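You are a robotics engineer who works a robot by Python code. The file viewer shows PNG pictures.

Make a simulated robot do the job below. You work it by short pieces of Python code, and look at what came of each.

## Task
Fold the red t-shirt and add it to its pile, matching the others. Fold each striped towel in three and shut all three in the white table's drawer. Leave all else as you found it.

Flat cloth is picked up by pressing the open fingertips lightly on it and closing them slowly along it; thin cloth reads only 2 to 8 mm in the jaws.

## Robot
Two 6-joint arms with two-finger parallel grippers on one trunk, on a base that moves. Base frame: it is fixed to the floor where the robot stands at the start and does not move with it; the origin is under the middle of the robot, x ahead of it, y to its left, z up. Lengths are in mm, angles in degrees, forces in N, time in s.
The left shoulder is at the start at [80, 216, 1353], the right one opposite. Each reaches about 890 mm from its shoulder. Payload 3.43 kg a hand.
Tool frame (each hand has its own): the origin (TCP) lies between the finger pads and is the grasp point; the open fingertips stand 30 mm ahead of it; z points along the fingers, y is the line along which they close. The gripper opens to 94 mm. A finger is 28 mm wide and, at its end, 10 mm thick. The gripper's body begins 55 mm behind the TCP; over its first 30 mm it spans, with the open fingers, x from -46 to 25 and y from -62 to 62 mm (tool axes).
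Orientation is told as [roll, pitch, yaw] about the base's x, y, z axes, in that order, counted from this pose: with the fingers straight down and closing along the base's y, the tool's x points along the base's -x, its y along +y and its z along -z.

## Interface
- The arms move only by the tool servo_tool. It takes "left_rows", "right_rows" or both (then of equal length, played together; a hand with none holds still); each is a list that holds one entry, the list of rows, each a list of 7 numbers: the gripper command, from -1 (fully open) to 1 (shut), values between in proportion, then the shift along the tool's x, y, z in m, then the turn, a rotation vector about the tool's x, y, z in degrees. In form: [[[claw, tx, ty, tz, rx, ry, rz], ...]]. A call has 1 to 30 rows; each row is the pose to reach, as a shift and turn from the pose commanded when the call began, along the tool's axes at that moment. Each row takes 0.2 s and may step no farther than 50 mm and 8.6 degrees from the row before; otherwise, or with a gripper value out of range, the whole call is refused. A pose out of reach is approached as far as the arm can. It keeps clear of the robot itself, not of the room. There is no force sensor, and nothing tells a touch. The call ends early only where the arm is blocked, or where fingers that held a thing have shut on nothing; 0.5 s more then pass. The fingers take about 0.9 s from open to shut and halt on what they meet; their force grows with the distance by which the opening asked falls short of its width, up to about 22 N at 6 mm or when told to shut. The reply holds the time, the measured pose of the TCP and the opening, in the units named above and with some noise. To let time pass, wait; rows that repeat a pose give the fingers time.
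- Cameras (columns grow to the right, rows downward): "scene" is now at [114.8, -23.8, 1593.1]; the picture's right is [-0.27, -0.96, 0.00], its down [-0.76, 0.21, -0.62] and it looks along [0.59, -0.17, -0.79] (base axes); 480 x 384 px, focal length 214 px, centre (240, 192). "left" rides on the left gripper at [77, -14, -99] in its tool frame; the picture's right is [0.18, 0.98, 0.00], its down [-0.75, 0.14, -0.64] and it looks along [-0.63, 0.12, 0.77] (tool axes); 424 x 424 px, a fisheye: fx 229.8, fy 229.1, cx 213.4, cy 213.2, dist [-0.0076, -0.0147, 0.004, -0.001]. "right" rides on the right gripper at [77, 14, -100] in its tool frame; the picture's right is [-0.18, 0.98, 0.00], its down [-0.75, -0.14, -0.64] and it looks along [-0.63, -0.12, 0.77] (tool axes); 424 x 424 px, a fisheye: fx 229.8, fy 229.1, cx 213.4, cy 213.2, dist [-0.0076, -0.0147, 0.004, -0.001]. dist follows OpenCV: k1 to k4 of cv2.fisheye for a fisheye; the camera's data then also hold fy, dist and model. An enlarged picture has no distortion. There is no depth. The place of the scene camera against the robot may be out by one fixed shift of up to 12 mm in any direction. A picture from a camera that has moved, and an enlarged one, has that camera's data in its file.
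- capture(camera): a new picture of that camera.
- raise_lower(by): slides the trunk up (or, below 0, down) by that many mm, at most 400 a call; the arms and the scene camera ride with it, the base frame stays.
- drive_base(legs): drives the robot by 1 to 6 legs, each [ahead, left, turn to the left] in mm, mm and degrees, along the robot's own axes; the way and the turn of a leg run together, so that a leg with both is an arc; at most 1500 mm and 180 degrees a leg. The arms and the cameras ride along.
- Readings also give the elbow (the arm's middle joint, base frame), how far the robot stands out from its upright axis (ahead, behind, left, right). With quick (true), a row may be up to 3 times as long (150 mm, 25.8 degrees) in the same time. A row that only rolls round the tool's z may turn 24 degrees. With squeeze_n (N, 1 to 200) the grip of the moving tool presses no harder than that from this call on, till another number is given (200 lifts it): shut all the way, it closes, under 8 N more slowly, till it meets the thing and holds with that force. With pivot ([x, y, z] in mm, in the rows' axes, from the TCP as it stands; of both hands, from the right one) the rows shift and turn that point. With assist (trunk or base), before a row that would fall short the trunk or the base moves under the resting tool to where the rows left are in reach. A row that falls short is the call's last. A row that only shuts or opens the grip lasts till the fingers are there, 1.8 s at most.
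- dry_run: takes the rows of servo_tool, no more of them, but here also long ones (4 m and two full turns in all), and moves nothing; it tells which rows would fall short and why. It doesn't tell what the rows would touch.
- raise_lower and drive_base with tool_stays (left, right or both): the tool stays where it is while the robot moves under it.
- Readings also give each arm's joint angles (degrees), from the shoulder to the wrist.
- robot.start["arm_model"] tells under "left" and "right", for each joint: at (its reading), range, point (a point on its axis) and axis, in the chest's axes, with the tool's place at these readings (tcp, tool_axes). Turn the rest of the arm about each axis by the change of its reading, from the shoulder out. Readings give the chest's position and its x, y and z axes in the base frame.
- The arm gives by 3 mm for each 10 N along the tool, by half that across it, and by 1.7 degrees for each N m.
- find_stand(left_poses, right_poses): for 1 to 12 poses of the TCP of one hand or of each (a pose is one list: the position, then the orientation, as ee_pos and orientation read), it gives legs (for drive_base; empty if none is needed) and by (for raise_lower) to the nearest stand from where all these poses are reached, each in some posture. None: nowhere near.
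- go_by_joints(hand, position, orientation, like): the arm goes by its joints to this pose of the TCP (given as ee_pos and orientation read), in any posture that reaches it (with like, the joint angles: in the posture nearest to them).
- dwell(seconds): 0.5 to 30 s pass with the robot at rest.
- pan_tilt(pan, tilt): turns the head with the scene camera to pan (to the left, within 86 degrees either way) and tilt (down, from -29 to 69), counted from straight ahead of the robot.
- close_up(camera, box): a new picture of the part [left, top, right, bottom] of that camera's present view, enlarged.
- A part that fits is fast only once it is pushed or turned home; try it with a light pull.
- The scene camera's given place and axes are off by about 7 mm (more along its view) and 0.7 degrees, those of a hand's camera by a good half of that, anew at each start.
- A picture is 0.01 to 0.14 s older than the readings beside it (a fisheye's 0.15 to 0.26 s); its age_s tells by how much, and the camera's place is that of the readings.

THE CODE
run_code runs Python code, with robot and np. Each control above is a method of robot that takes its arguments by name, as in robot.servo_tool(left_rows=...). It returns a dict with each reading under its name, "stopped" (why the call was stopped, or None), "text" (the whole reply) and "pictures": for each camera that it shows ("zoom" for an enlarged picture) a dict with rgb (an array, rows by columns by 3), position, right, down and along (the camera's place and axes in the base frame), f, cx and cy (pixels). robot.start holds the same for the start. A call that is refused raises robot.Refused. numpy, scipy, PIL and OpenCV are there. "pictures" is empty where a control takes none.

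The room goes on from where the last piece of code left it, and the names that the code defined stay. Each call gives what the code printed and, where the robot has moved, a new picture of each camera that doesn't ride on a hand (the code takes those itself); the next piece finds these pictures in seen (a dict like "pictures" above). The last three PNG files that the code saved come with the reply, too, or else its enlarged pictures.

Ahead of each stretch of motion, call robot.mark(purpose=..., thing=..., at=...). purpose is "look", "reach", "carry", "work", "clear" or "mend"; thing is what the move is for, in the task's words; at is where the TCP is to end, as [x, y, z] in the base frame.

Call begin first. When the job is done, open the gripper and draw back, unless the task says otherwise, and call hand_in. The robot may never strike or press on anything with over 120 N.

Request:
begin()

```text
The code runs in /workdir/runs/start0.
t: 0.0
left_ee_pos: [458.7, 46.5, 892.3]
left_orientation: [0.0, 0.0, 0.0]
left_opening: 94.1
left_joint angles: [-24.1, 11.5, 0.0, 101.9, 0.0, -113.4, 24.1]
left_elbow: [179.0, 171.0, 1006.0]
right_ee_pos: [480.9, -427.1, 887.2]
right_orientation: [0.0, 0.0, 0.0]
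right_opening: 94.1
right_joint angles: [27.8, 17.2, 0.0, 93.0, 0.0, -110.2, -27.8]
right_elbow: [206.0, -282.0, 1018.0]
trunk travel left (down, up): [-685.0, 155.0]
robot x, y, heading: [1.5, 0.9, 0.1]
stands out: [530.0, 330.0, 310.0, 490.0]
chest position: [0.3, -0.1, 1353.2]
chest axes: [[1.0, 0.0, -0.0002], [0.0, 1.0, 0.0001], [0.0002, -0.0001, 1.0]]
head pan, tilt: [-15.7, 51.9]
at 0 s; pictures: scene
```

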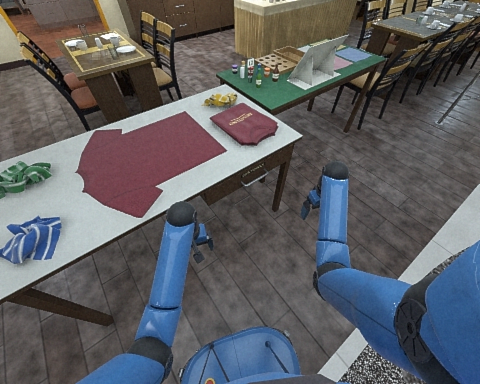

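```python
import json
from PIL import Image
print(robot.start.keys())
print(robot.start['text'])
print(robot.start['arm_model'])
p=robot.start['pictures']['scene']
print({k:v for k,v in p.items() if k!='rgb'})
r=robot.close_up(camera='scene',box=[0,60,320,316])
print(r['text'])
r=robot.close_up(camera='scene',box=[190,75,310,171])
r=robot.close_up(camera='scene',box=[0,140,160,268])
```

```text
dict_keys(['stopped', 'text', 't', 'left_ee_pos', 'left_orientation', 'left_opening', 'left_joint angles', 'left_elbow', 'right_ee_pos', 'right_orientation', 'right_opening', 'right_joint angles', 'right_elbow', 'trunk travel left (down, up)', 'robot x, y, heading', 'stands out', 'chest position', 'chest axes', 'head pan, tilt', 'pictures', 'arm_model'])
t: 0.0
left_ee_pos: [458.7, 46.5, 892.3]
left_orientation: [0.0, 0.0, 0.0]
left_opening: 94.1
left_joint angles: [-24.1, 11.5, 0.0, 101.9, 0.0, -113.4, 24.1]
left_elbow: [179.0, 171.0, 1006.0]
right_ee_pos: [480.9, -427.1, 887.2]
right_orientation: [0.0, 0.0, 0.0]
right_opening: 94.1
right_joint angles: [27.8, 17.2, 0.0, 93.0, 0.0, -110.2, -27.8]
right_elbow: [206.0, -282.0, 1018.0]
trunk travel left (down, up): [-685.0, 155.0]
robot x, y, heading: [1.5, 0.9, 0.1]
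stands out: [530.0, 330.0, 310.0, 490.0]
chest position: [0.3, -0.1, 1353.2]
chest axes: [[1.0, 0.0, -0.0002], [0.0, 1.0, 0.0001], [0.0002, -0.0001, 1.0]]
head pan, tilt: [-15.7, 51.9]
{'left': {'at': [-24.06, 11.46, 0.0, 101.91, -0.01, -113.35, 24.09], 'range': [[-107.0, 107.0], [-66.0, 124.0], [0.0, 0.0], [2.0, 147.0], [-164.0, 164.0], [-115.0, 115.0], [-172.0, 172.0]], 'point': [[79.7, 215.7, 102.1], [79.7, 215.7, 0.2], [99.5, 206.9, -106.3], [178.7, 171.5, -347.6], [277.3, 127.5, -341.3], [458.2, 46.7, -255.5], [458.3, 46.7, -325.5]], 'axis': [[-0.0002, 0.0001, 1.0], [-0.4078, -0.9131, 0.0], [0.0, 0.0, 0.0], [-0.4078, -0.9131, 0.0], [-0.8381, 0.3743, -0.3969], [-0.4077, -0.9131, -0.0001], [-0.0006, 0.0001, 1.0]], 'slides': [False, False, False, False, False, False, False], 'tcp': [458.3, 46.7, -460.5], 'tool_axes': [[-1.0, -0.0006, -0.0006], [-0.0006, 1.0, -0.0001], [0.0006, -0.0001, -1.0]]}, 'right': {'at': [27.81, 17.17, 0.0, 92.95, 0.02, -110.17, -27.8], 'range': [[-107.0, 107.0], [-66.0, 124.0], [0.0, 0.0], [2.0, 147.0], [-164.0, 164.0], [-115.0, 115.0], [-172.0, 172.0]], 'point': [[79.7, -215.5, 102.1], [79.7, -215.5, 0.2], [108.1, -230.5, -103.6], [205.7, -282.0, -335.1], [301.3, -332.4, -334.9], [480.6, -427.0, -260.5], [480.6, -427.0, -330.5]], 'axis': [[0.0002, -0.0001, -1.0], [-0.4666, -0.8845, 0.0], [0.0, 0.0, 0.0], [-0.4666, -0.8845, 0.0], [0.8304, -0.4381, 0.3442], [-0.4665, -0.8845, -0.0003], [-0.0004, 0.0006, -1.0]], 'slides': [False, False, False, False, False, False, False], 'tcp': [480.6, -426.9, -465.5], 'tool_axes': [[-1.0, 0.0002, 0.0004], [0.0002, 1.0, 0.0006], [-0.0004, 0.0006, -1.0]]}}
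{'position': array([ 114.8,  -23.8, 1593.1]), 'right': array([-0.2699, -0.9629,  0.    ]), 'down': array([-0.7576,  0.2123, -0.6173]), 'along': array([ 0.5944, -0.1666, -0.7867]), 'f': 213.6, 'cx': 240.0, 'cy': 192.0, 'age_s': 0.034}
1.50 times; it has an f, cx and cy of its own
at 0 s; pictures: 002_zoom.png, 003_zoom.png, 004_zoom.png
```

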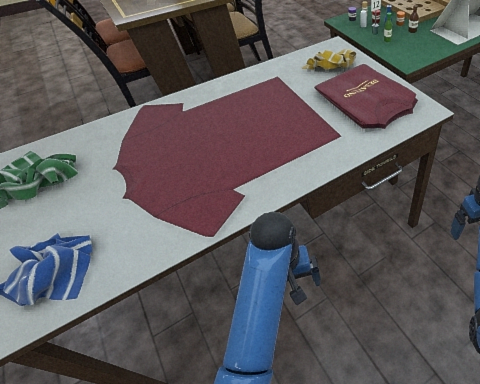

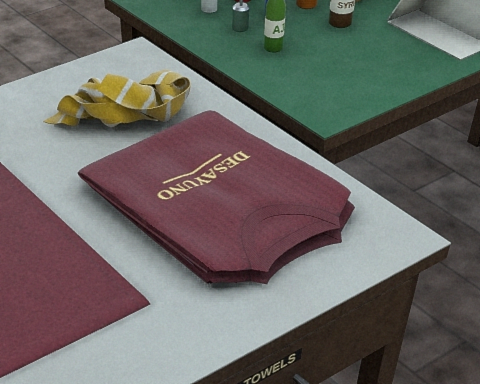

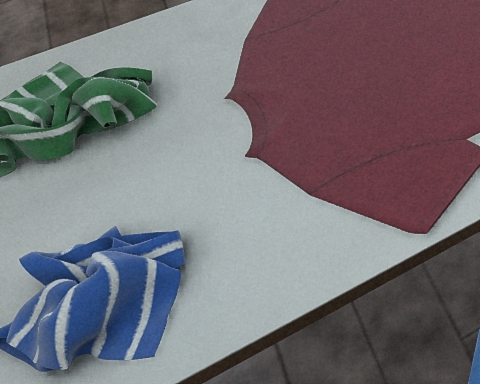

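```python
import cv2
from scipy.spatial.transform import Rotation as Rot
def ray(p,u,v):
    if 'dist' in p and p.get('dist') is not None and p.get('model'):
        K=np.array([[p['f'],0,p['cx']],[0,p.get('fy',p['f']),p['cy']],[0,0,1.]])
        xy=cv2.fisheye.undistortPoints(np.array([[[u,v]]],float),K,np.array(p['dist'],float))[0,0]
        x,y=xy
    else:
        x=(u-p['cx'])/p['f']; y=(v-p['cy'])/p.get('fy',p['f'])
    d=np.array(p['along'])+x*np.array(p['right'])+y*np.array(p['down'])
    return d/np.linalg.norm(d)
def onz(p,u,v,z):
    d=ray(p,u,v); o=np.array(p['position'],float)
    return o+d*(z-o[2])/d[2]
def proj(p,P):
    P=np.atleast_2d(np.array(P,float))-np.array(p['position'])
    c=np.stack([P@np.array(p['right']),P@np.array(p['down']),P@np.array(p['along'])],1)
    if p.get('dist') is not None and p.get('model'):
        r=np.hypot(c[:,0],c[:,1]); th=np.arctan2(r,c[:,2]); k=p['dist']
        td=th*(1+k[0]*th**2+k[1]*th**4+k[2]*th**6+k[3]*th**8)
        s=td/np.maximum(r,1e-9)
        return np.stack([p['cx']+p['f']*c[:,0]*s,p['cy']+p.get('fy',p['f'])*c[:,1]*s],1)
    return np.stack([p['cx']+p['f']*c[:,0]/c[:,2],p['cy']+p.get('fy',p['f'])*c[:,1]/c[:,2]],1)
def tri(obs):
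    A=np.zeros((3,3));b=np.zeros(3)
    for p,u,v in obs:
        d=ray(p,u,v);M=np.eye(3)-np.outer(d,d);A+=M;b+=M@np.array(p['position'])
    X=np.linalg.solve(A,b)
    res=[np.linalg.norm(np.cross(X-np.array(p['position']),ray(p,u,v))) for p,u,v in obs]
    return X,res
def save(p,name,scale=1):
    im=Image.fromarray(p['rgb'] if isinstance(p,dict) else p)
    if scale!=1: im=im.resize((int(im.width*scale),int(im.height*scale)),Image.BICUBIC)
    im.save(name)
np.set_printoptions(precision=1,suppress=True)
S0=robot.capture(camera='scene')['pictures']['scene']
L0=robot.capture(camera='left')['pictures']['left']
R0=robot.capture(camera='right')['pictures']['right']
print({k:v for k,v in L0.items() if k!='rgb'})
robot.mark(purpose='look',thing='white table and towels',at=[458.7,46.5,892.3])
r=robot.pan_tilt(pan=25,tilt=45)
S1=robot.capture(camera='scene')['pictures']['scene']
save(L0,'l.png',2);save(R0,'r.png',2);save(S1,'s.png',2)
```

```text
{'position': array([381.7,  33. , 991.5]), 'right': array([-0.2,  1. , -0. ]), 'down': array([0.8, 0.1, 0.6]), 'along': array([ 0.6,  0.1, -0.8]), 'f': 229.8, 'cx': 213.4, 'cy': 213.2, 'fy': 229.1, 'dist': array([-0., -0.,  0., -0.]), 'model': 'fisheye', 'age_s': 0.194}
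at 1 s; pictures: scene, l.png, r.png, s.png
```

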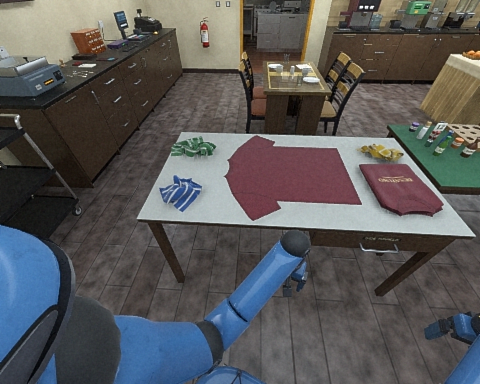

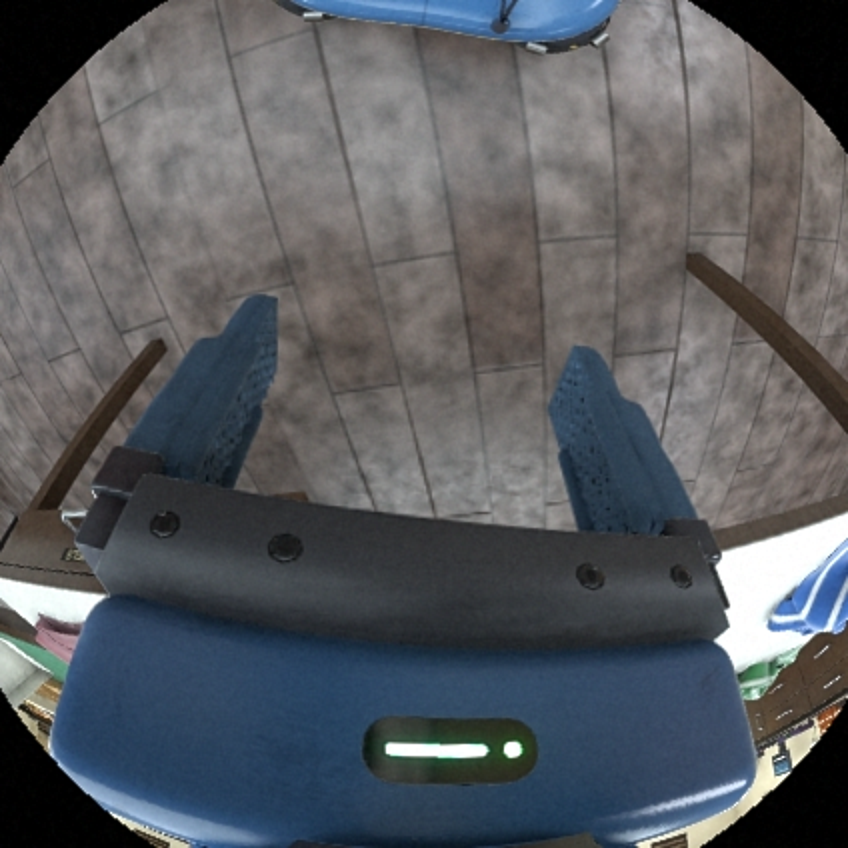

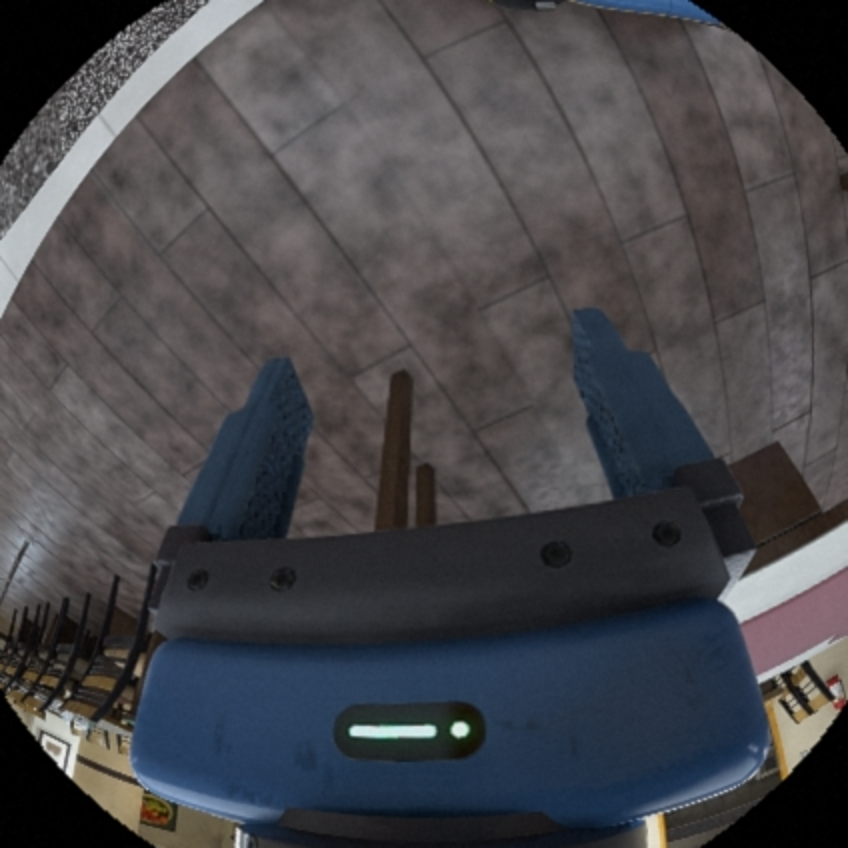

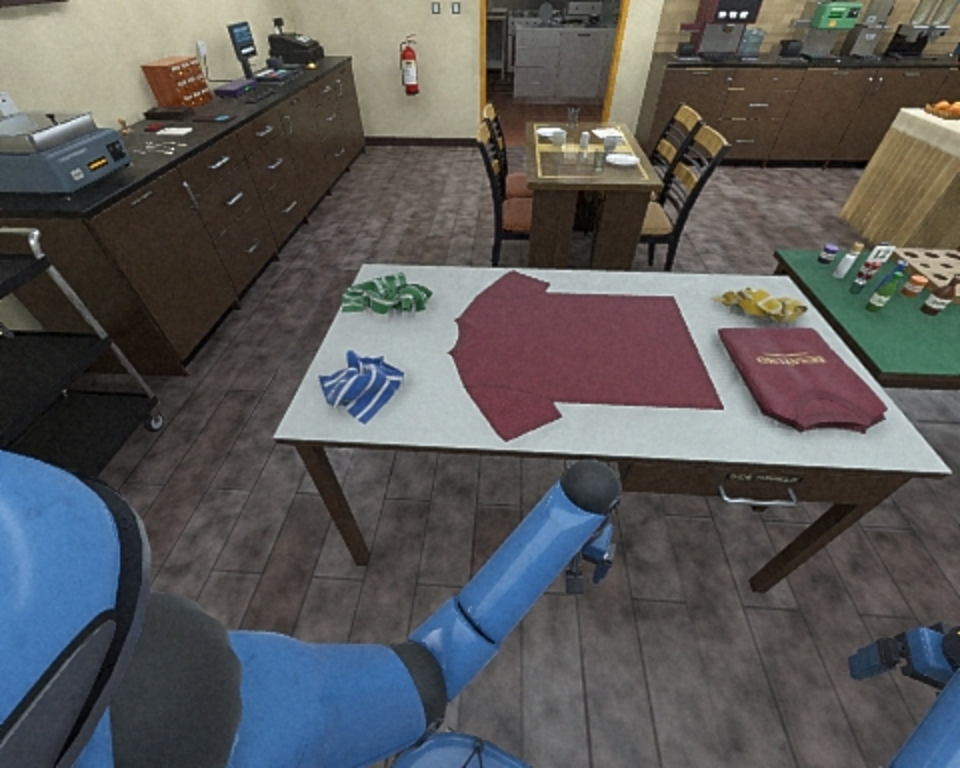

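```python
Z1=robot.close_up(camera='scene',box=[125,120,285,248])['pictures']['zoom']
Z2=robot.close_up(camera='scene',box=[330,130,480,250])['pictures']['zoom']
Z3=robot.close_up(camera='scene',box=[300,200,450,320])['pictures']['zoom']
save(Z1,'a.png',2);save(Z2,'b.png',2);save(Z3,'c.png',2)
print(onz(S1,181,282,0),onz(S1,380,295,0))
for z in (720,750,780,800,850):
    print(z,[onz(S1,u,v,z)[:2] for u,v in [(137.5,218),(475,236),(181,132),(389,137)]])
print({k:v for k,v in S1.items() if k!='rgb'})
```

```text
[522.1 714.9   0. ] [1046.7 -633.2    0. ]
720 [array([518.4, 816.5]), array([1124.5, -748.4]), array([1340.5, 1138.2]), array([1966.9, -393.3])]
750 [array([504.8, 790.2]), array([1090.3, -721.6]), array([1299., 1101.]), array([1904.2, -378.6])]
780 [array([491.1, 763.9]), array([1056.1, -694.8]), array([1257.4, 1063.7]), array([1841.4, -363.9])]
800 [array([482.1, 746.3]), array([1033.3, -677. ]), array([1229.8, 1038.9]), array([1799.5, -354.1])]
850 [array([459.4, 702.4]), array([ 976.3, -632.4]), array([1160.6,  976.8]), array([1694.9, -329.6])]
{'position': array([ 117. ,   40.2, 1604.1]), 'right': array([ 0.4, -0.9, -0. ]), 'down': array([-0.6, -0.3, -0.7]), 'along': array([ 0.6,  0.3, -0.7]), 'f': 213.6, 'cx': 240.0, 'cy': 192.0, 'age_s': 0.037}
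at 1 s; pictures: a.png, b.png, c.png
```

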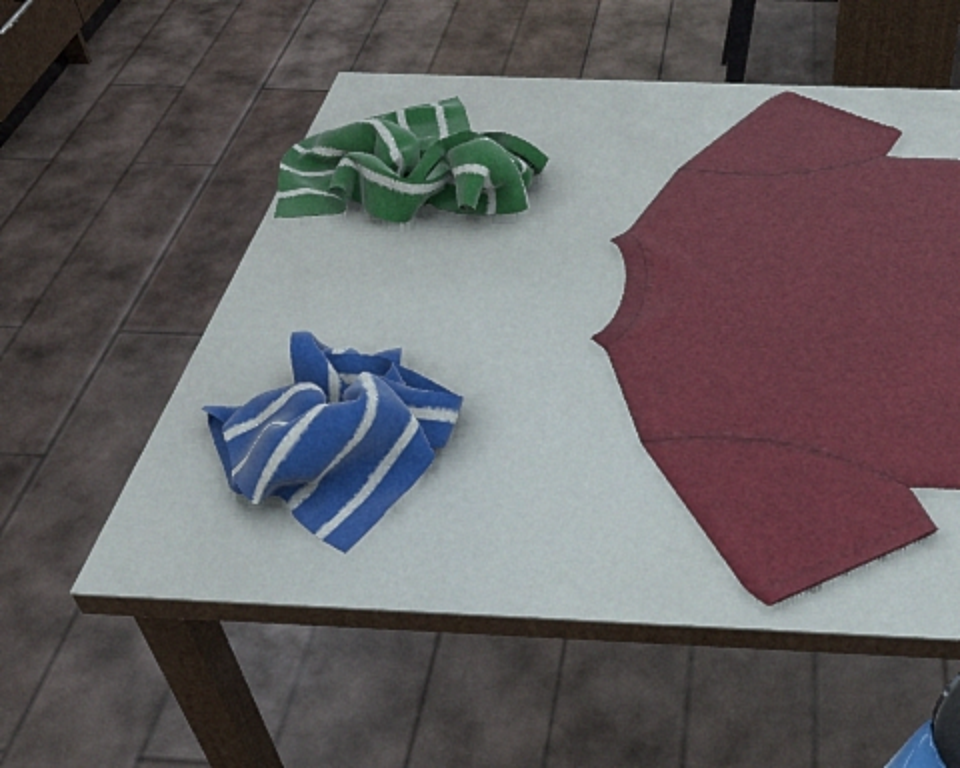

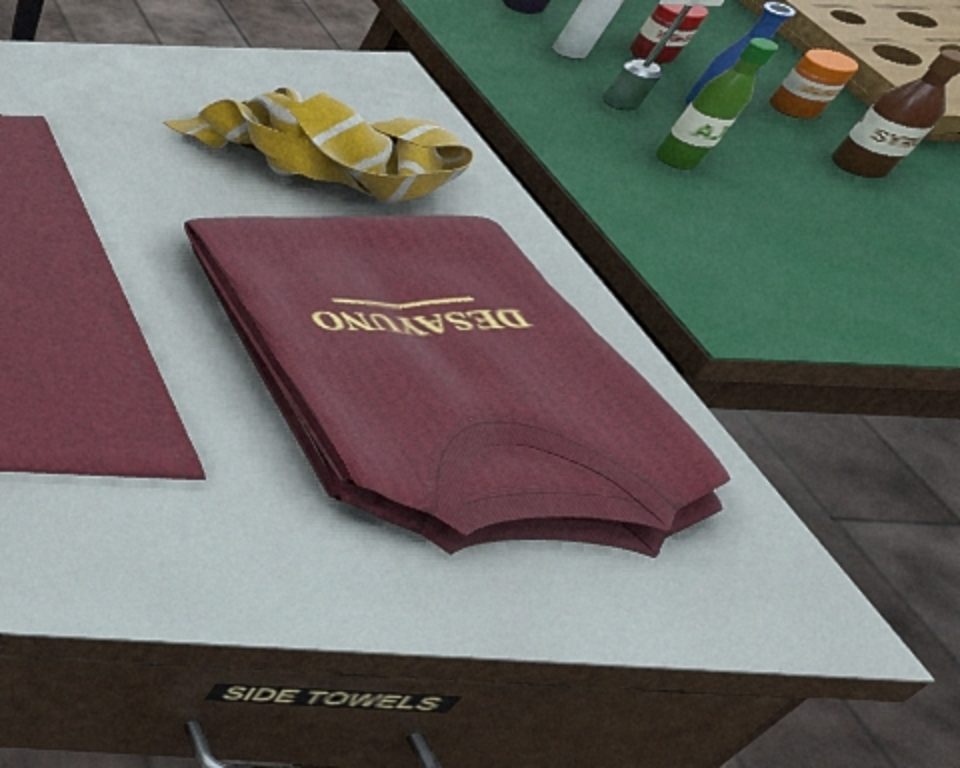

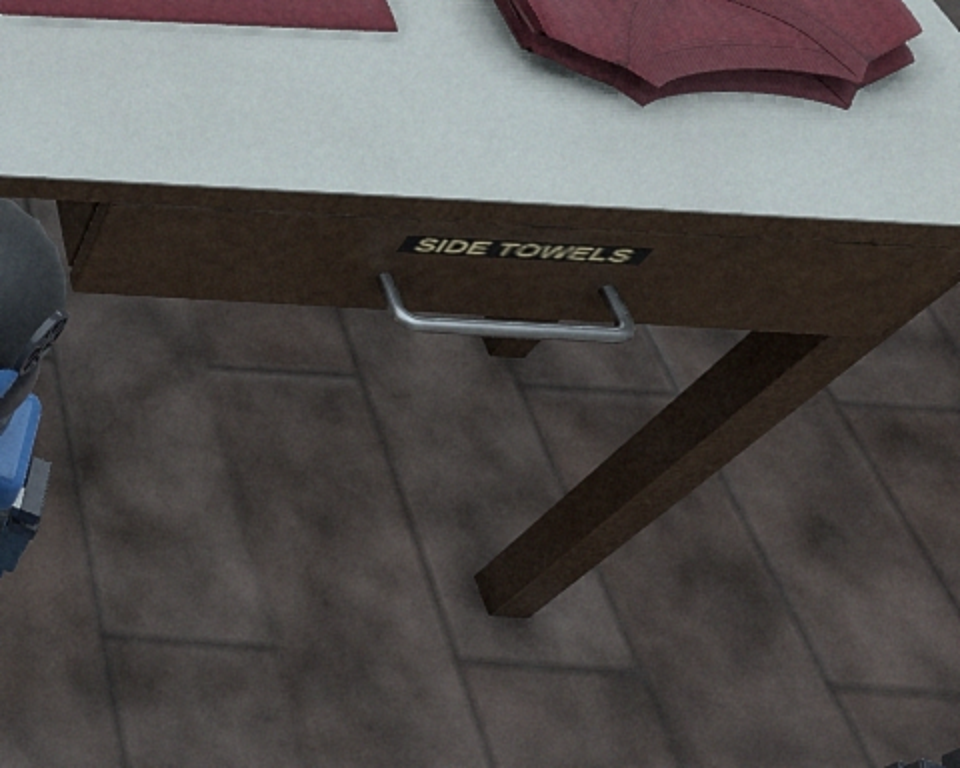

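```python
import time
La=robot.close_up(camera='left',box=[344,235,424,355])['pictures']['zoom']
Lb=robot.close_up(camera='left',box=[0,230,80,350])['pictures']['zoom']
Ra=robot.close_up(camera='right',box=[344,235,424,355])['pictures']['zoom']
for p in (La,Lb,Ra): print(p['rgb'].shape,{k:v for k,v in p.items() if k!='rgb'})
save(La,'a.png',2);save(Lb,'b.png',2);save(Ra,'c.png',2)
```

```text
(424, 424, 3) {'position': array([381.7,  33. , 991.5]), 'right': array([-0.2,  1. , -0. ]), 'down': array([0.8, 0.1, 0.6]), 'along': array([ 0.6,  0.1, -0.8]), 'f': 208.2, 'cx': -22.7, 'cy': -22.7, 'age_s': 0.164}
(424, 424, 3) {'position': array([381.7,  33. , 991.5]), 'right': array([-0.2,  1. , -0. ]), 'down': array([0.8, 0.1, 0.6]), 'along': array([ 0.6,  0.1, -0.8]), 'f': 205.7, 'cx': 441.0, 'cy': -17.4, 'age_s': 0.164}
(424, 424, 3) {'position': array([ 404.4, -412.3,  987. ]), 'right': array([0.2, 1. , 0. ]), 'down': array([ 0.8, -0.1,  0.6]), 'along': array([ 0.6, -0.1, -0.8]), 'f': 208.2, 'cx': -22.7, 'cy': -22.7, 'age_s': 0.2}
at 1 s; pictures: a.png, b.png, c.png
```

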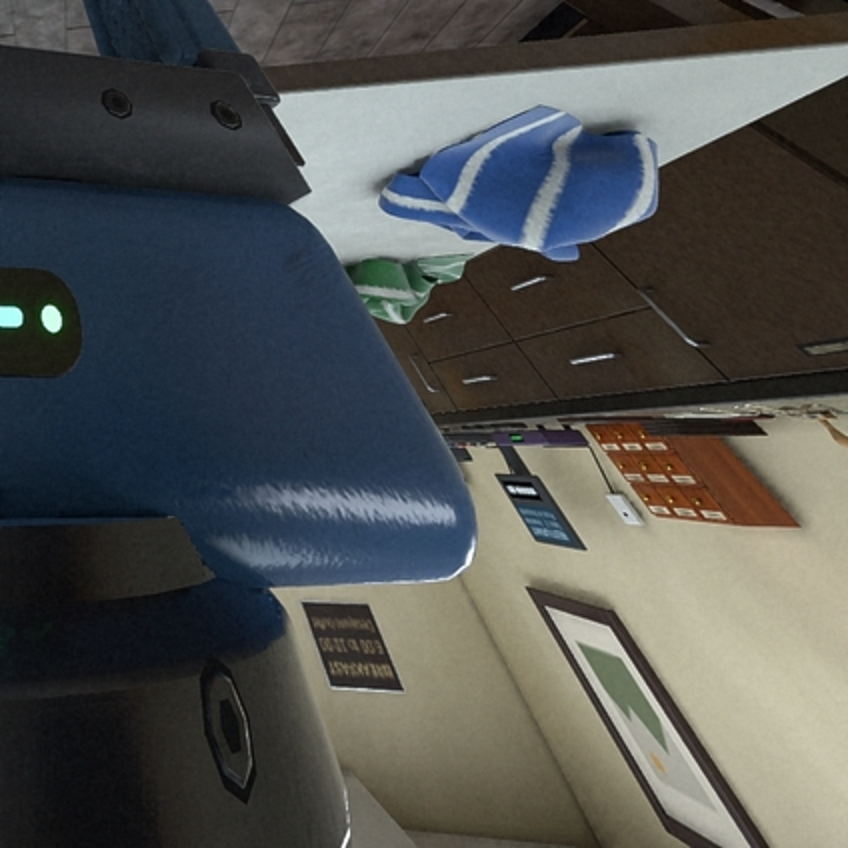

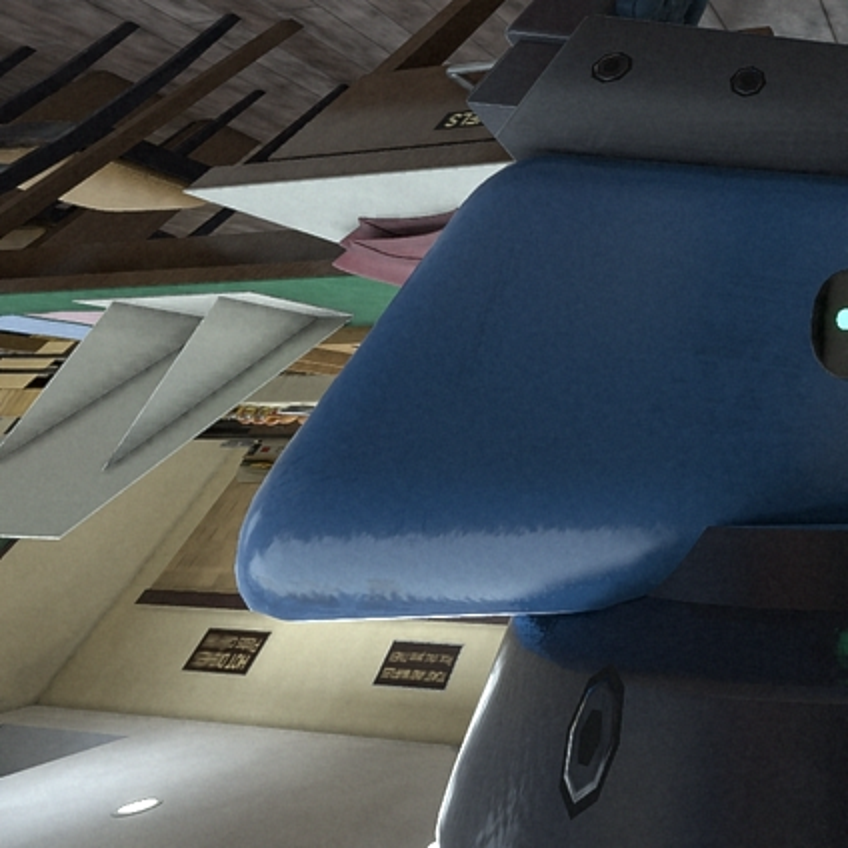

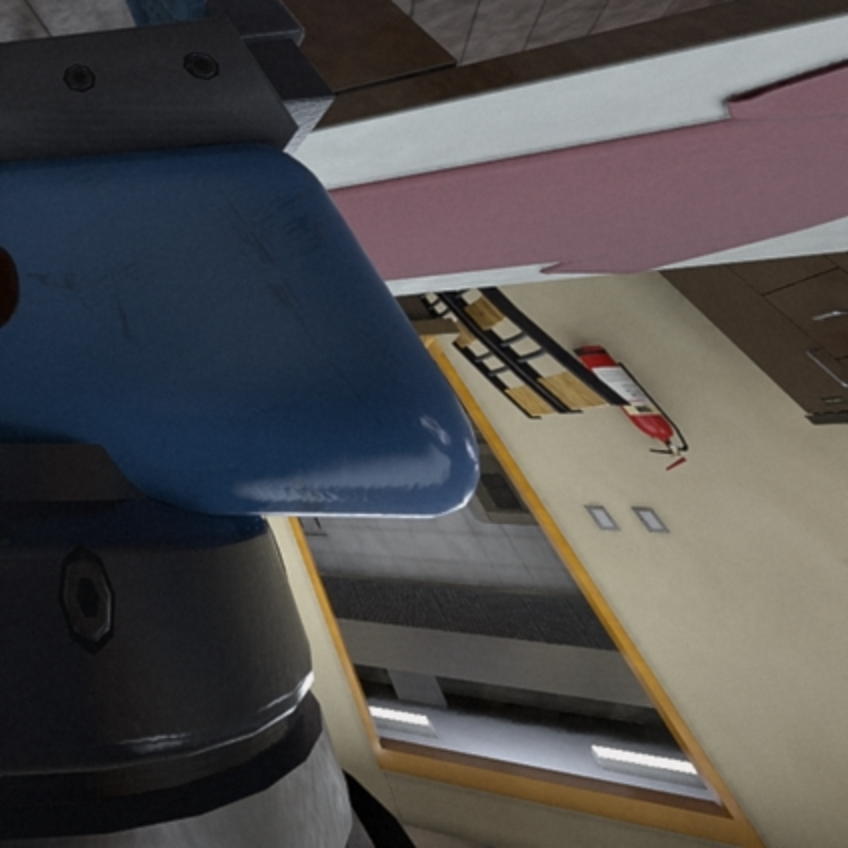

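```python
h=lambda x:(x+0.5)/2-0.5
print(tri([(Z2,h(934),h(681)),(Lb,h(183),h(191))]))
print(tri([(Z1,h(345),h(552)),(La,h(542),h(105))]))
print(tri([(Z1,h(909),h(488)),(Ra,h(731),h(119))]))
print(tri([(Z1,h(902),h(131)),(Ra,h(541),h(273))]))
print(tri([(Z2,h(452),h(554)),(Lb,h(360),h(217))]))
```

```text
(array([1045.9, -689.5,  789.2]), [np.float64(0.6577399501556758), np.float64(0.6577399501559266)])
(array([602.2, 572. , 805. ]), [np.float64(2.2567634865111903), np.float64(2.2567634865113337)])
(array([860.2, 181.9, 802.7]), [np.float64(0.11993597139973779), np.float64(0.11993597139970723)])
(array([1390.5,  364.4,  802. ]), [np.float64(1.579585808689091), np.float64(1.5795858086890437)])
(array([ 936.1, -372.5,  849.5]), [np.float64(25.921982363353212), np.float64(25.921982363353397)])
at 1 s; pictures: none, as the robot has not moved
```

```python
ZT=797.
c_nl=onz(Z1,h(72),h(594),ZT); c_fl=onz(Z1,h(339),h(72),ZT); c_nr=onz(Z2,h(934),h(681),ZT); c_fr=onz(Z2,h(410),h(52),ZT)
print(c_nl,c_fl,c_nr,c_fr)
e=c_nl-c_nr; TH=np.arctan2(-e[0],e[1]); print(np.degrees(TH),np.linalg.norm(e), np.degrees(np.arctan2(*(c_fl-c_nl)[[1,0]])),np.degrees(np.arctan2(*(c_fr-c_nr)[[1,0]])),np.linalg.norm(c_fl-c_nl),np.linalg.norm(c_fr-c_nr))
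TO=(c_nl+c_nr)/2; TO[2]=0
RT=Rot.from_euler('z',TH).as_matrix()
def T2B(P): return np.array(P,float)@RT.T+TO
def B2T(P): return (np.array(P,float)-TO)@RT
from PIL import ImageDraw
def ortho(pics,x0,x1,y0,y1,z=None,s=1.0,grid=50,name=None):
    # picture: up = +X (table), left = +Y
    if z is None: z=ZT
    W=int((y1-y0)*s);H=int((x1-x0)*s)
    yy,xx=np.meshgrid(y1-(np.arange(W)+.5)/s,x1-(np.arange(H)+.5)/s)
    P=T2B(np.stack([xx.ravel(),yy.ravel(),np.full(xx.size,z)],1))
    out=np.zeros((H,W,3),np.uint8)
    if isinstance(pics,dict): pics=[pics]
    for p in pics:
        uv=proj(p,P).reshape(H,W,2).astype(np.float32)
        fr=((P-p['position'])@p['along']).reshape(H,W)>0
        im=cv2.remap(p['rgb'],uv[...,0],uv[...,1],cv2.INTER_CUBIC)
        m=fr&(uv[...,0]>=1)&(uv[...,0]<p['rgb'].shape[1]-2)&(uv[...,1]>=1)&(uv[...,1]<p['rgb'].shape[0]-2)
        out[m]=im[m]
    if grid:
        im=Image.fromarray(out);d=ImageDraw.Draw(im,'RGBA')
        for x in np.arange(np.ceil(x0/grid)*grid,x1+1,grid):
            v=(x1-x)*s; d.line([(0,v),(W,v)],fill=(0,255,255,70 if x%100 else 120)); d.text((2,v-11),str(int(x)),fill=(255,255,0,255))
        for y in np.arange(np.ceil(y0/grid)*grid,y1+1,grid):
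            u=(y1-y)*s; d.line([(u,0),(u,H)],fill=(0,255,255,70 if y%100 else 120)); 
            if s*grid>=35 or y%100==0: d.text((u+2,2),str(int(y)),fill=(255,255,0,255))
        out=np.array(im)
    if name: Image.fromarray(out).save(name)
    return out
Z4=robot.close_up(camera='scene',box=[215,115,365,235])['pictures']['zoom']
ortho([S1,Z4,Z1,Z2],-100,900,-850,850,s=0.8,name='o.png');
print(TO,B2T([0,0,0]))
```

```text
[478.1 747.4 797. ] [1236.2 1040.5  797. ] [1036.3 -682.7  797. ] [1805.  -387.5  797. ]
21.32061532674614 1535.1791742897904 21.134929554439925 21.005814596929874 812.8186873071774 823.4702850560667
[757.2  32.4   0. ] [-717.1  245.1    0. ]
at 1 s; pictures: o.png
```

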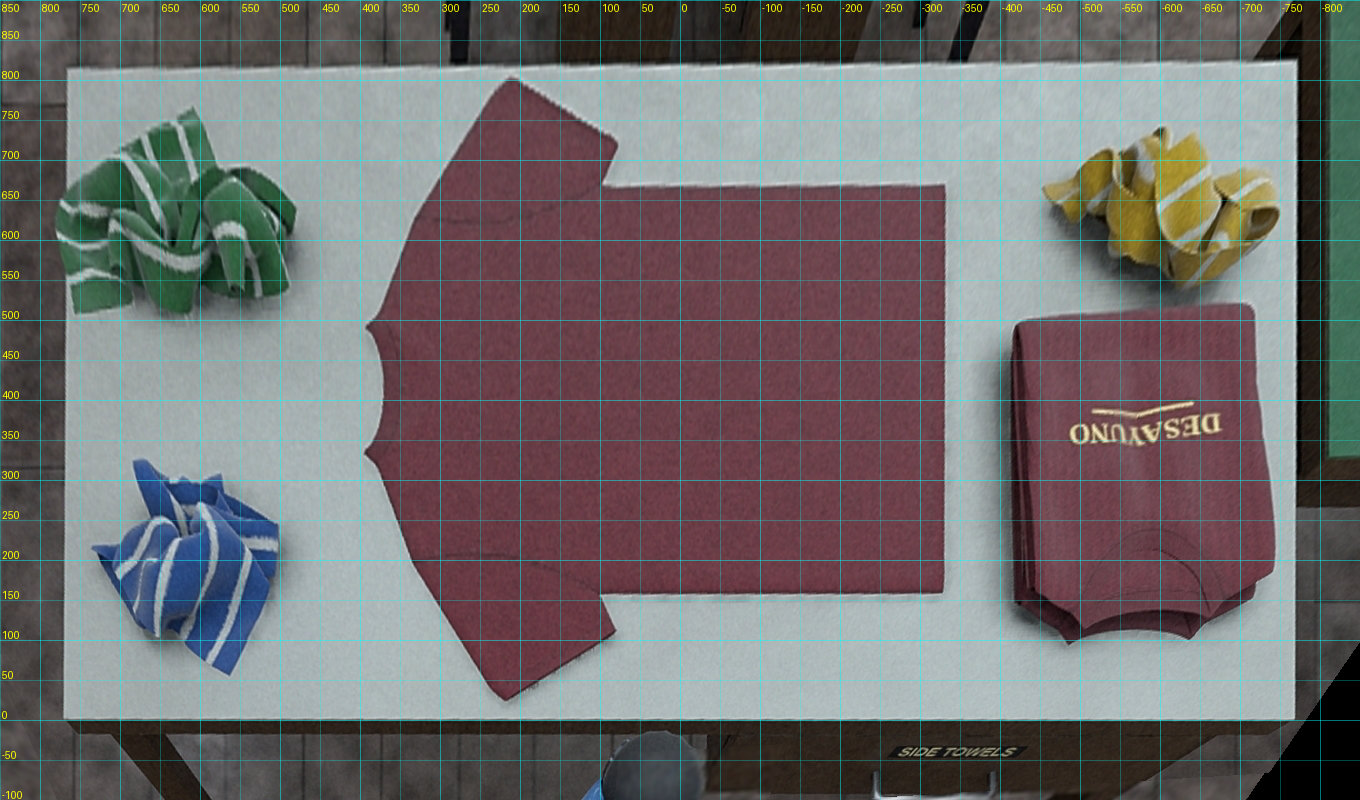

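```python
from scipy.optimize import least_squares
AM=robot.start['arm_model']
JI=[0,1,3,4,5,6]
def fk(hand,q,allp=False):
    m=AM[hand];R=np.eye(3);t=np.zeros(3);pts=[]
    for i in range(7):
        p=np.array(m['point'][i]);pts.append(R@p+t)
        if i==2: continue
        a=np.array(m['axis'][i]);a=a/np.linalg.norm(a)
        Ri=Rot.from_rotvec(a*np.radians(q[i]-m['at'][i])).as_matrix()
        t=R@(p-Ri@p)+t;R=R@Ri
    P=R@np.array(m['tcp'])+t;Rt=R@np.array(m['tool_axes']).T
    return (P,Rt,pts) if allp else (P,Rt)
R0T=np.diag([-1.,1,-1])
def rpy2R(o): return Rot.from_euler('xyz',o,degrees=True).as_matrix()@R0T
def R2rpy(R): return Rot.from_matrix(R@R0T.T).as_euler('xyz',degrees=True)
def ik(hand,P,R,q0=None):
    m=AM[hand];q0=np.array(m['at'] if q0 is None else q0,float)
    lo=np.array([m['range'][i][0] for i in JI]);hi=np.array([m['range'][i][1] for i in JI])
    def f(x):
        q=np.zeros(7);q[JI]=x;p,r=fk(hand,q)
        return np.r_[p-P,3*np.degrees(Rot.from_matrix(r@R.T).as_rotvec())]
    s=least_squares(f,np.clip(q0[JI],lo+.01,hi-.01),bounds=(lo,hi),max_nfev=40,xtol=1e-4,ftol=1e-4)
    q=np.zeros(7);q[JI]=s.x
    return q,np.linalg.norm(s.fun)
# planar reach table: tool tilt forward (fingers pointing away) 
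for sh in (1503,1430,1353,1280,1200,1120):
    for tilt in (-30,-15,0,15,30,45):
        ok=[];q=None
        for d in range(100,880,20):
            q,e=ik('left',np.array([80+d,215.7,827-sh]),rpy2R([0,-tilt,0]),q)
            if e<1: ok.append(d)
        print(sh,tilt,(ok[0],ok[-1],len(ok)) if ok else None,end=' | ')
    print()
print(onz(S0,240,327,300),onz(S0,240,327,400), [tri([(S0,u,v),(L0,a,b)]) for u,v,a,b in [(287,333,157,8)]])
```

```text
1503 -30 (100, 360, 14) | 1503 -15 (100, 420, 17) | 1503 0 (100, 480, 20) | 1503 15 (100, 540, 23) | 1503 30 (100, 560, 24) | 1503 45 (100, 560, 24) | 
1430 -30 (100, 420, 13) | 1430 -15 (100, 480, 20) | 1430 0 (100, 540, 23) | 1430 15 (100, 600, 26) | 1430 30 (100, 620, 27) | 1430 45 (100, 640, 28) | 
1353 -30 (440, 480, 3) | 1353 -15 (100, 540, 13) | 1353 0 (100, 600, 26) | 1353 15 (100, 640, 28) | 1353 30 (100, 680, 30) | 1353 45 (100, 700, 31) | 
1280 -30 (520, 520, 1) | 1280 -15 (520, 580, 4) | 1280 0 (100, 620, 17) | 1280 15 (140, 680, 28) | 1280 30 (100, 720, 32) | 1280 45 (140, 740, 31) | 
1200 -30 None | 1200 -15 (580, 600, 2) | 1200 0 (560, 660, 6) | 1200 15 (420, 700, 15) | 1200 30 (300, 740, 23) | 1200 45 None | 
1120 -30 None | 1120 -15 (620, 620, 1) | 1120 0 (620, 660, 3) | 1120 15 (580, 720, 8) | 1120 30 (400, 760, 19) | 1120 45 None | 
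[241.8 -59.4 300. ] [232.  -56.7 400. ] [(array([ 155.7, -350.7, -278.3]), [np.float64(47.67915103259235), np.float64(47.67915103259221)])]
at 1 s; pictures: none, as the robot has not moved
```

```python
from scipy.interpolate import PchipInterpolator
from scipy.spatial.transform import Slerp
ST=dict(robot.start); CMD={}; GR={'left':-1.,'right':-1.}
HANDS=('left','right')
def upd(r,reset=()):
    for k,v in r.items():
        if k not in('pictures','text'): ST[k]=v
    for hd in reset: CMD[hd]=meas(hd)
    return r
def meas(hd): return np.array(ST[hd+'_ee_pos'],float),rpy2R(ST[hd+'_orientation'])
for hd in HANDS: CMD[hd]=meas(hd)
def base_T():
    x,y,a=ST['robot x, y, heading']; p=B2T([x,y,0]); return np.array([p[0],p[1],a-np.degrees(TH)])
def leg_to(X,Y,A,frm=None):
    b=base_T() if frm is None else np.array(frm,float); d=Rot.from_euler('z',-b[2],degrees=True).apply([X-b[0],Y-b[1],0])[:2]
    t=np.radians(A-b[2])
    if abs(t)>1e-3:
        V=np.array([[np.sin(t),-(1-np.cos(t))],[1-np.cos(t),np.sin(t)]])/t; d=np.linalg.solve(V,d)
    return [float(d[0]),float(d[1]),float(np.degrees(t))]
def status():
    print('t',ST['t'],'base',base_T(),'chest z',ST['chest position'][2],'stopped',ST.get('stopped'))
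    for hd in HANDS:
        P,R=meas(hd); print(hd,B2T(P),'cmd',B2T(CMD[hd][0]),'zaxis',np.round(RT.T@R[:,2],2).tolist(),'open',ST[hd+'_opening'],'q',np.array(ST[hd+'_joint angles']))
def drive(*tg,stays=None):
    legs=[];f=None
    for t in tg: legs.append(leg_to(*t,frm=f)); f=t
    r=robot.drive_base(legs=legs,**({'tool_stays':stays} if stays else {})); upd(r,HANDS); return r
def trunk(z,stays=None):
    r=robot.raise_lower(by=float(z-ST['chest position'][2]),**({'tool_stays':stays} if stays else {})); upd(r,HANDS); return r
def mark(purpose,thing,atT): robot.mark(purpose=purpose,thing=thing,at=[float(round(v,1)) for v in T2B(atT)])
def cam(c='scene'): return robot.capture(camera=c)['pictures'][c]
def zoom(box,c='scene'): return robot.close_up(camera=c,box=[float(b) for b in box])['pictures']['zoom']
mark('reach','red t-shirt',[85,190,970])
trunk(1430)
r=drive((-320,-60,0)); print(r['text']); status()
upd(robot.pan_tilt(pan=-12,tilt=52))
S2=cam(); save(S2,'s.png',2)
```

```text
t: 7.6
left_ee_pos: [885.6, 67.4, 969.4]
left_orientation: [0.0, 0.0, 21.5]
left_opening: 94.1
left_joint angles: [-24.1, 11.5, 0.0, 101.9, 0.0, -113.4, 24.1]
left_elbow: [580.0, 81.0, 1082.0]
right_ee_pos: [1079.5, -365.3, 964.7]
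right_orientation: [0.0, 0.0, 21.4]
right_opening: 94.1
right_joint angles: [27.8, 17.2, 0.0, 93.0, 0.0, -110.2, -27.8]
right_elbow: [771.0, -331.0, 1095.0]
trunk travel left (down, up): [-761.0, 79.0]
robot x, y, heading: [477.5, -141.9, 21.2]
stands out: [530.0, 400.0, 360.0, 490.0]
chest position: [475.5, -143.5, 1429.9]
chest axes: [[0.9308, 0.3656, 0.0005], [-0.3656, 0.9308, -0.0002], [-0.0006, 0.0, 1.0]]
head pan, tilt: [24.9, 45.0]
t 7.6 base [-323.9  -60.7   -0.1] chest z 1429.9 stopped None
left [132.4 -14.1 969.4] cmd [132.4 -14.1 969.4] zaxis [0.0, 0.0, -1.0] open 94.1 q [ -24.1   11.5    0.   101.9    0.  -113.4   24.1]
right [ 155.7 -487.7  964.7] cmd [ 155.7 -487.7  964.7] zaxis [0.0, 0.0, -1.0] open 94.1 q [  27.8   17.2    0.    93.     0.  -110.2  -27.8]
at 9 s; pictures: scene, s.png
```

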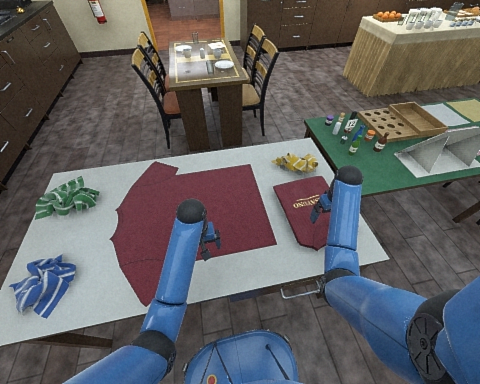

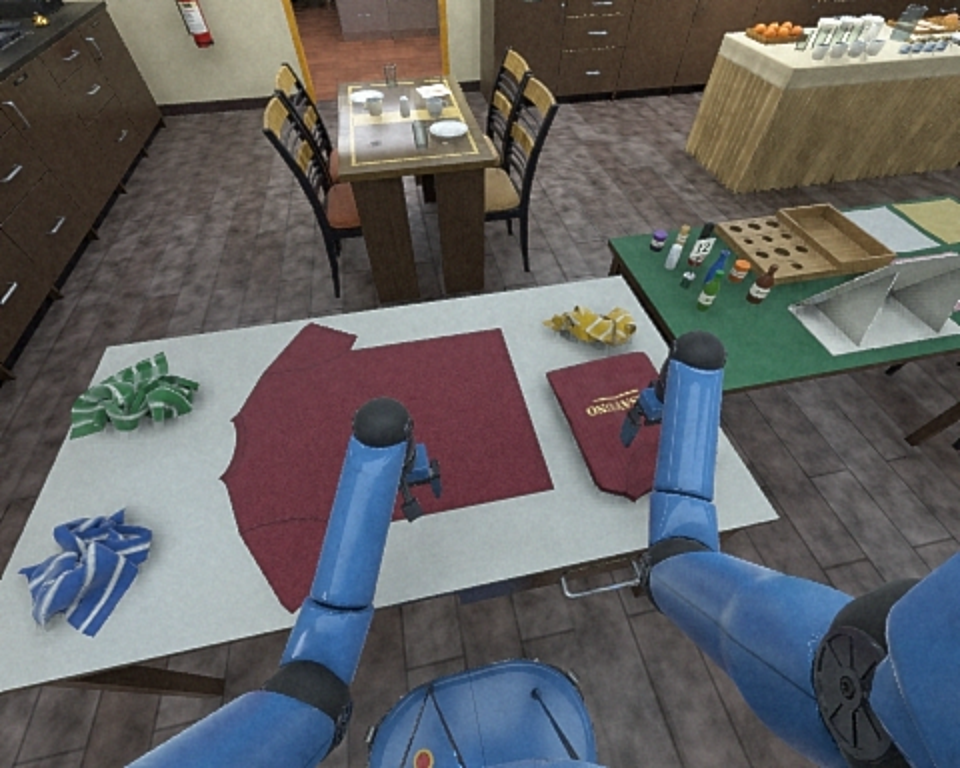

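```python
R1=cam('right');L1=cam('left')
Z5=zoom([265,165,385,261])
save(R1,'r.png',2);save(Z5,'a.png',2);save(L1,'l.png',2)
```

```text
at 9 s; pictures: r.png, a.png, l.png
```

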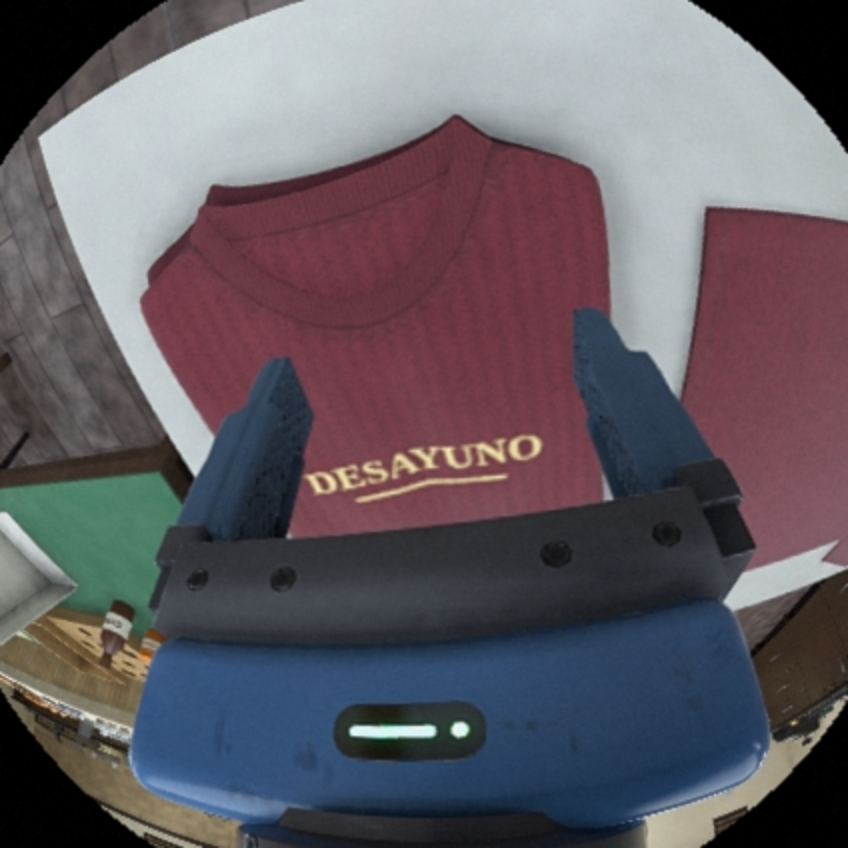

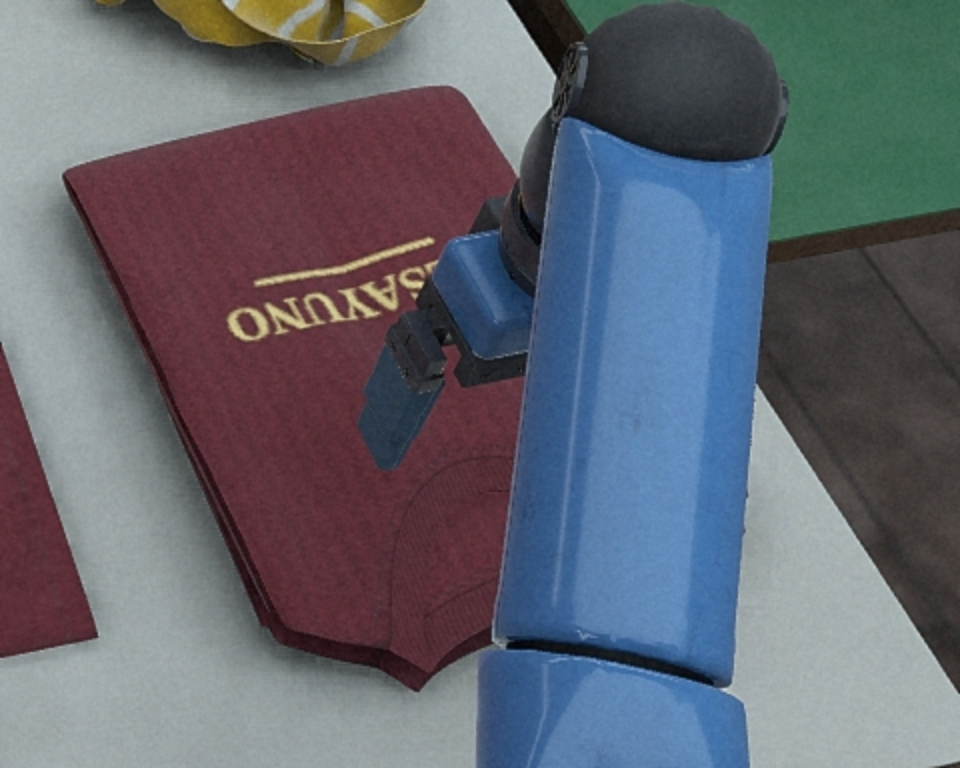

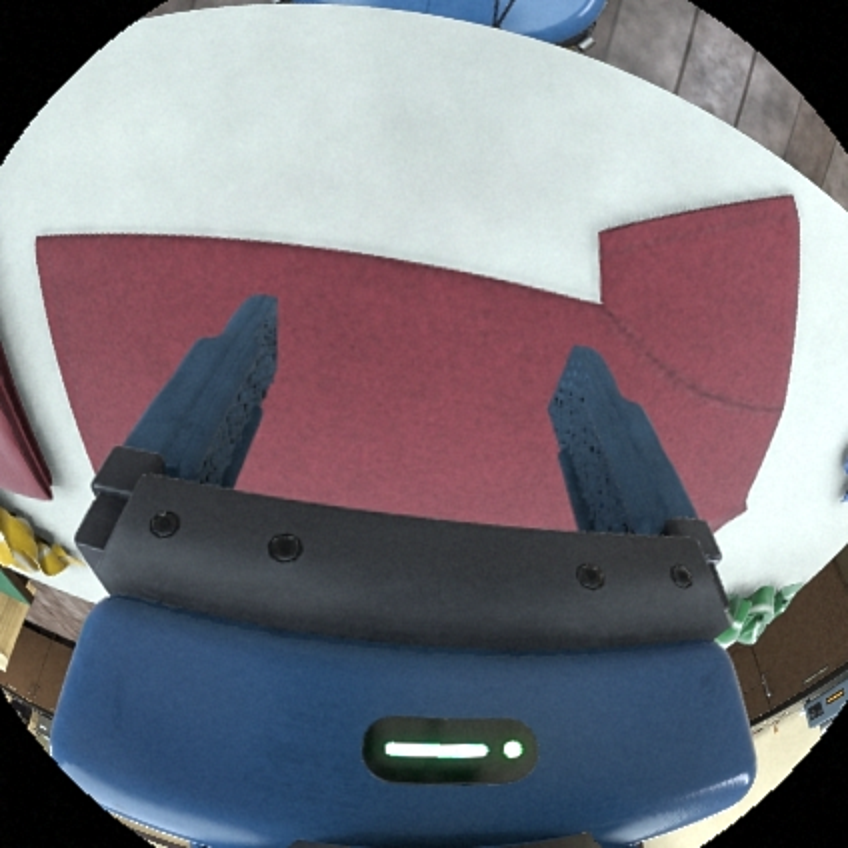

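```python
def tT(obs,nm=''):
    X,res=tri([(p,h(u),h(v)) for p,u,v in obs]); print(nm,B2T(X),np.array(res)); return B2T(X)
tT([(R1,707,207),(L1,36,237)],'hem corner hands')
tT([(R1,707,207),(L1,36,237),(Z5,98,637)],'hem corner')
tT([(R1,707,207),(Z2,205,479)],'hem corner')
tT([(R1,39,137),(Z2,934,681)],'table corner')
tT([(R1,457,116),(Z2,466,534)],'top collar L')
tT([(R1,199,208),(Z2,669,531)],'top collar R')
tT([(R1,213,186),(Z2,657,557)],'low collar R')
tT([(R1,140,300),(Z2,728,482)],'top shoulder R')
tT([(R1,592,168),(Z2,356,486)],'top shoulder L')
tT([(R1,542,445),(Z2,312,320),(Z5,228,328)],'O')
tT([(R1,507,477),(Z2,333,299),(Z5,256,284)],'line L')
tT([(R1,357,499),(Z2,473,299),(Z5,433,240)],'line R')
tT([(Z2,186,222),(Z5,65,172),(L1,48,492)],'far L')
tT([(L1,603,303),(Z1,909,488)],'armpit')
tT([(L1,599,233),(Z1,937,530)],'cuff')
tT([(L1,794,195),(Z1,770,604)],'tip')
ortho([Z2],50,550,-780,-360,z=838,s=1.6,name='a.png');ortho([R1],50,550,-780,-300,z=838,s=1.6,name='b.png');ortho([L1],-20,450,-400,400,z=800,s=1.4,name='c.png');
```

```text
hem corner hands [ 147.7 -309.3  804.1] [1.2 1.2]
hem corner [ 144.7 -312.8  803.7] [5.  3.4 7.5]
hem corner [ 145.  -316.2  813.8] [1.5 1.5]
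table corner [ -10.4 -738.6  805.8] [11.5 11.5]
top collar L [  81.2 -464.3  839.5] [5.2 5.2]
top collar R [  92.8 -606.8  837.3] [8.7 8.7]
low collar R [  84.1 -604.4  818.7] [9.4 9.4]
top shoulder R [ 130.4 -661.4  849.3] [8.9 8.9]
top shoulder L [ 115.2 -402.2  845.5] [1.4 1.4]
O [ 286.4 -436.   851.8] [3.  4.  1.1]
line L [ 310.4 -461.1  854.5] [4.  4.5 1.4]
line R [ 310.2 -568.4  861.7] [7.8 3.4 5. ]
far L [ 433.5 -387.6  831.2] [8.2 1.  7.5]
armpit [146.6 103.  807.9] [0.8 0.8]
cuff [102.4  83.3 807.4] [1.5 1.5]
tip [ 19.5 218.1 806.7] [2. 2.]
at 9 s; pictures: a.png, b.png, c.png
```

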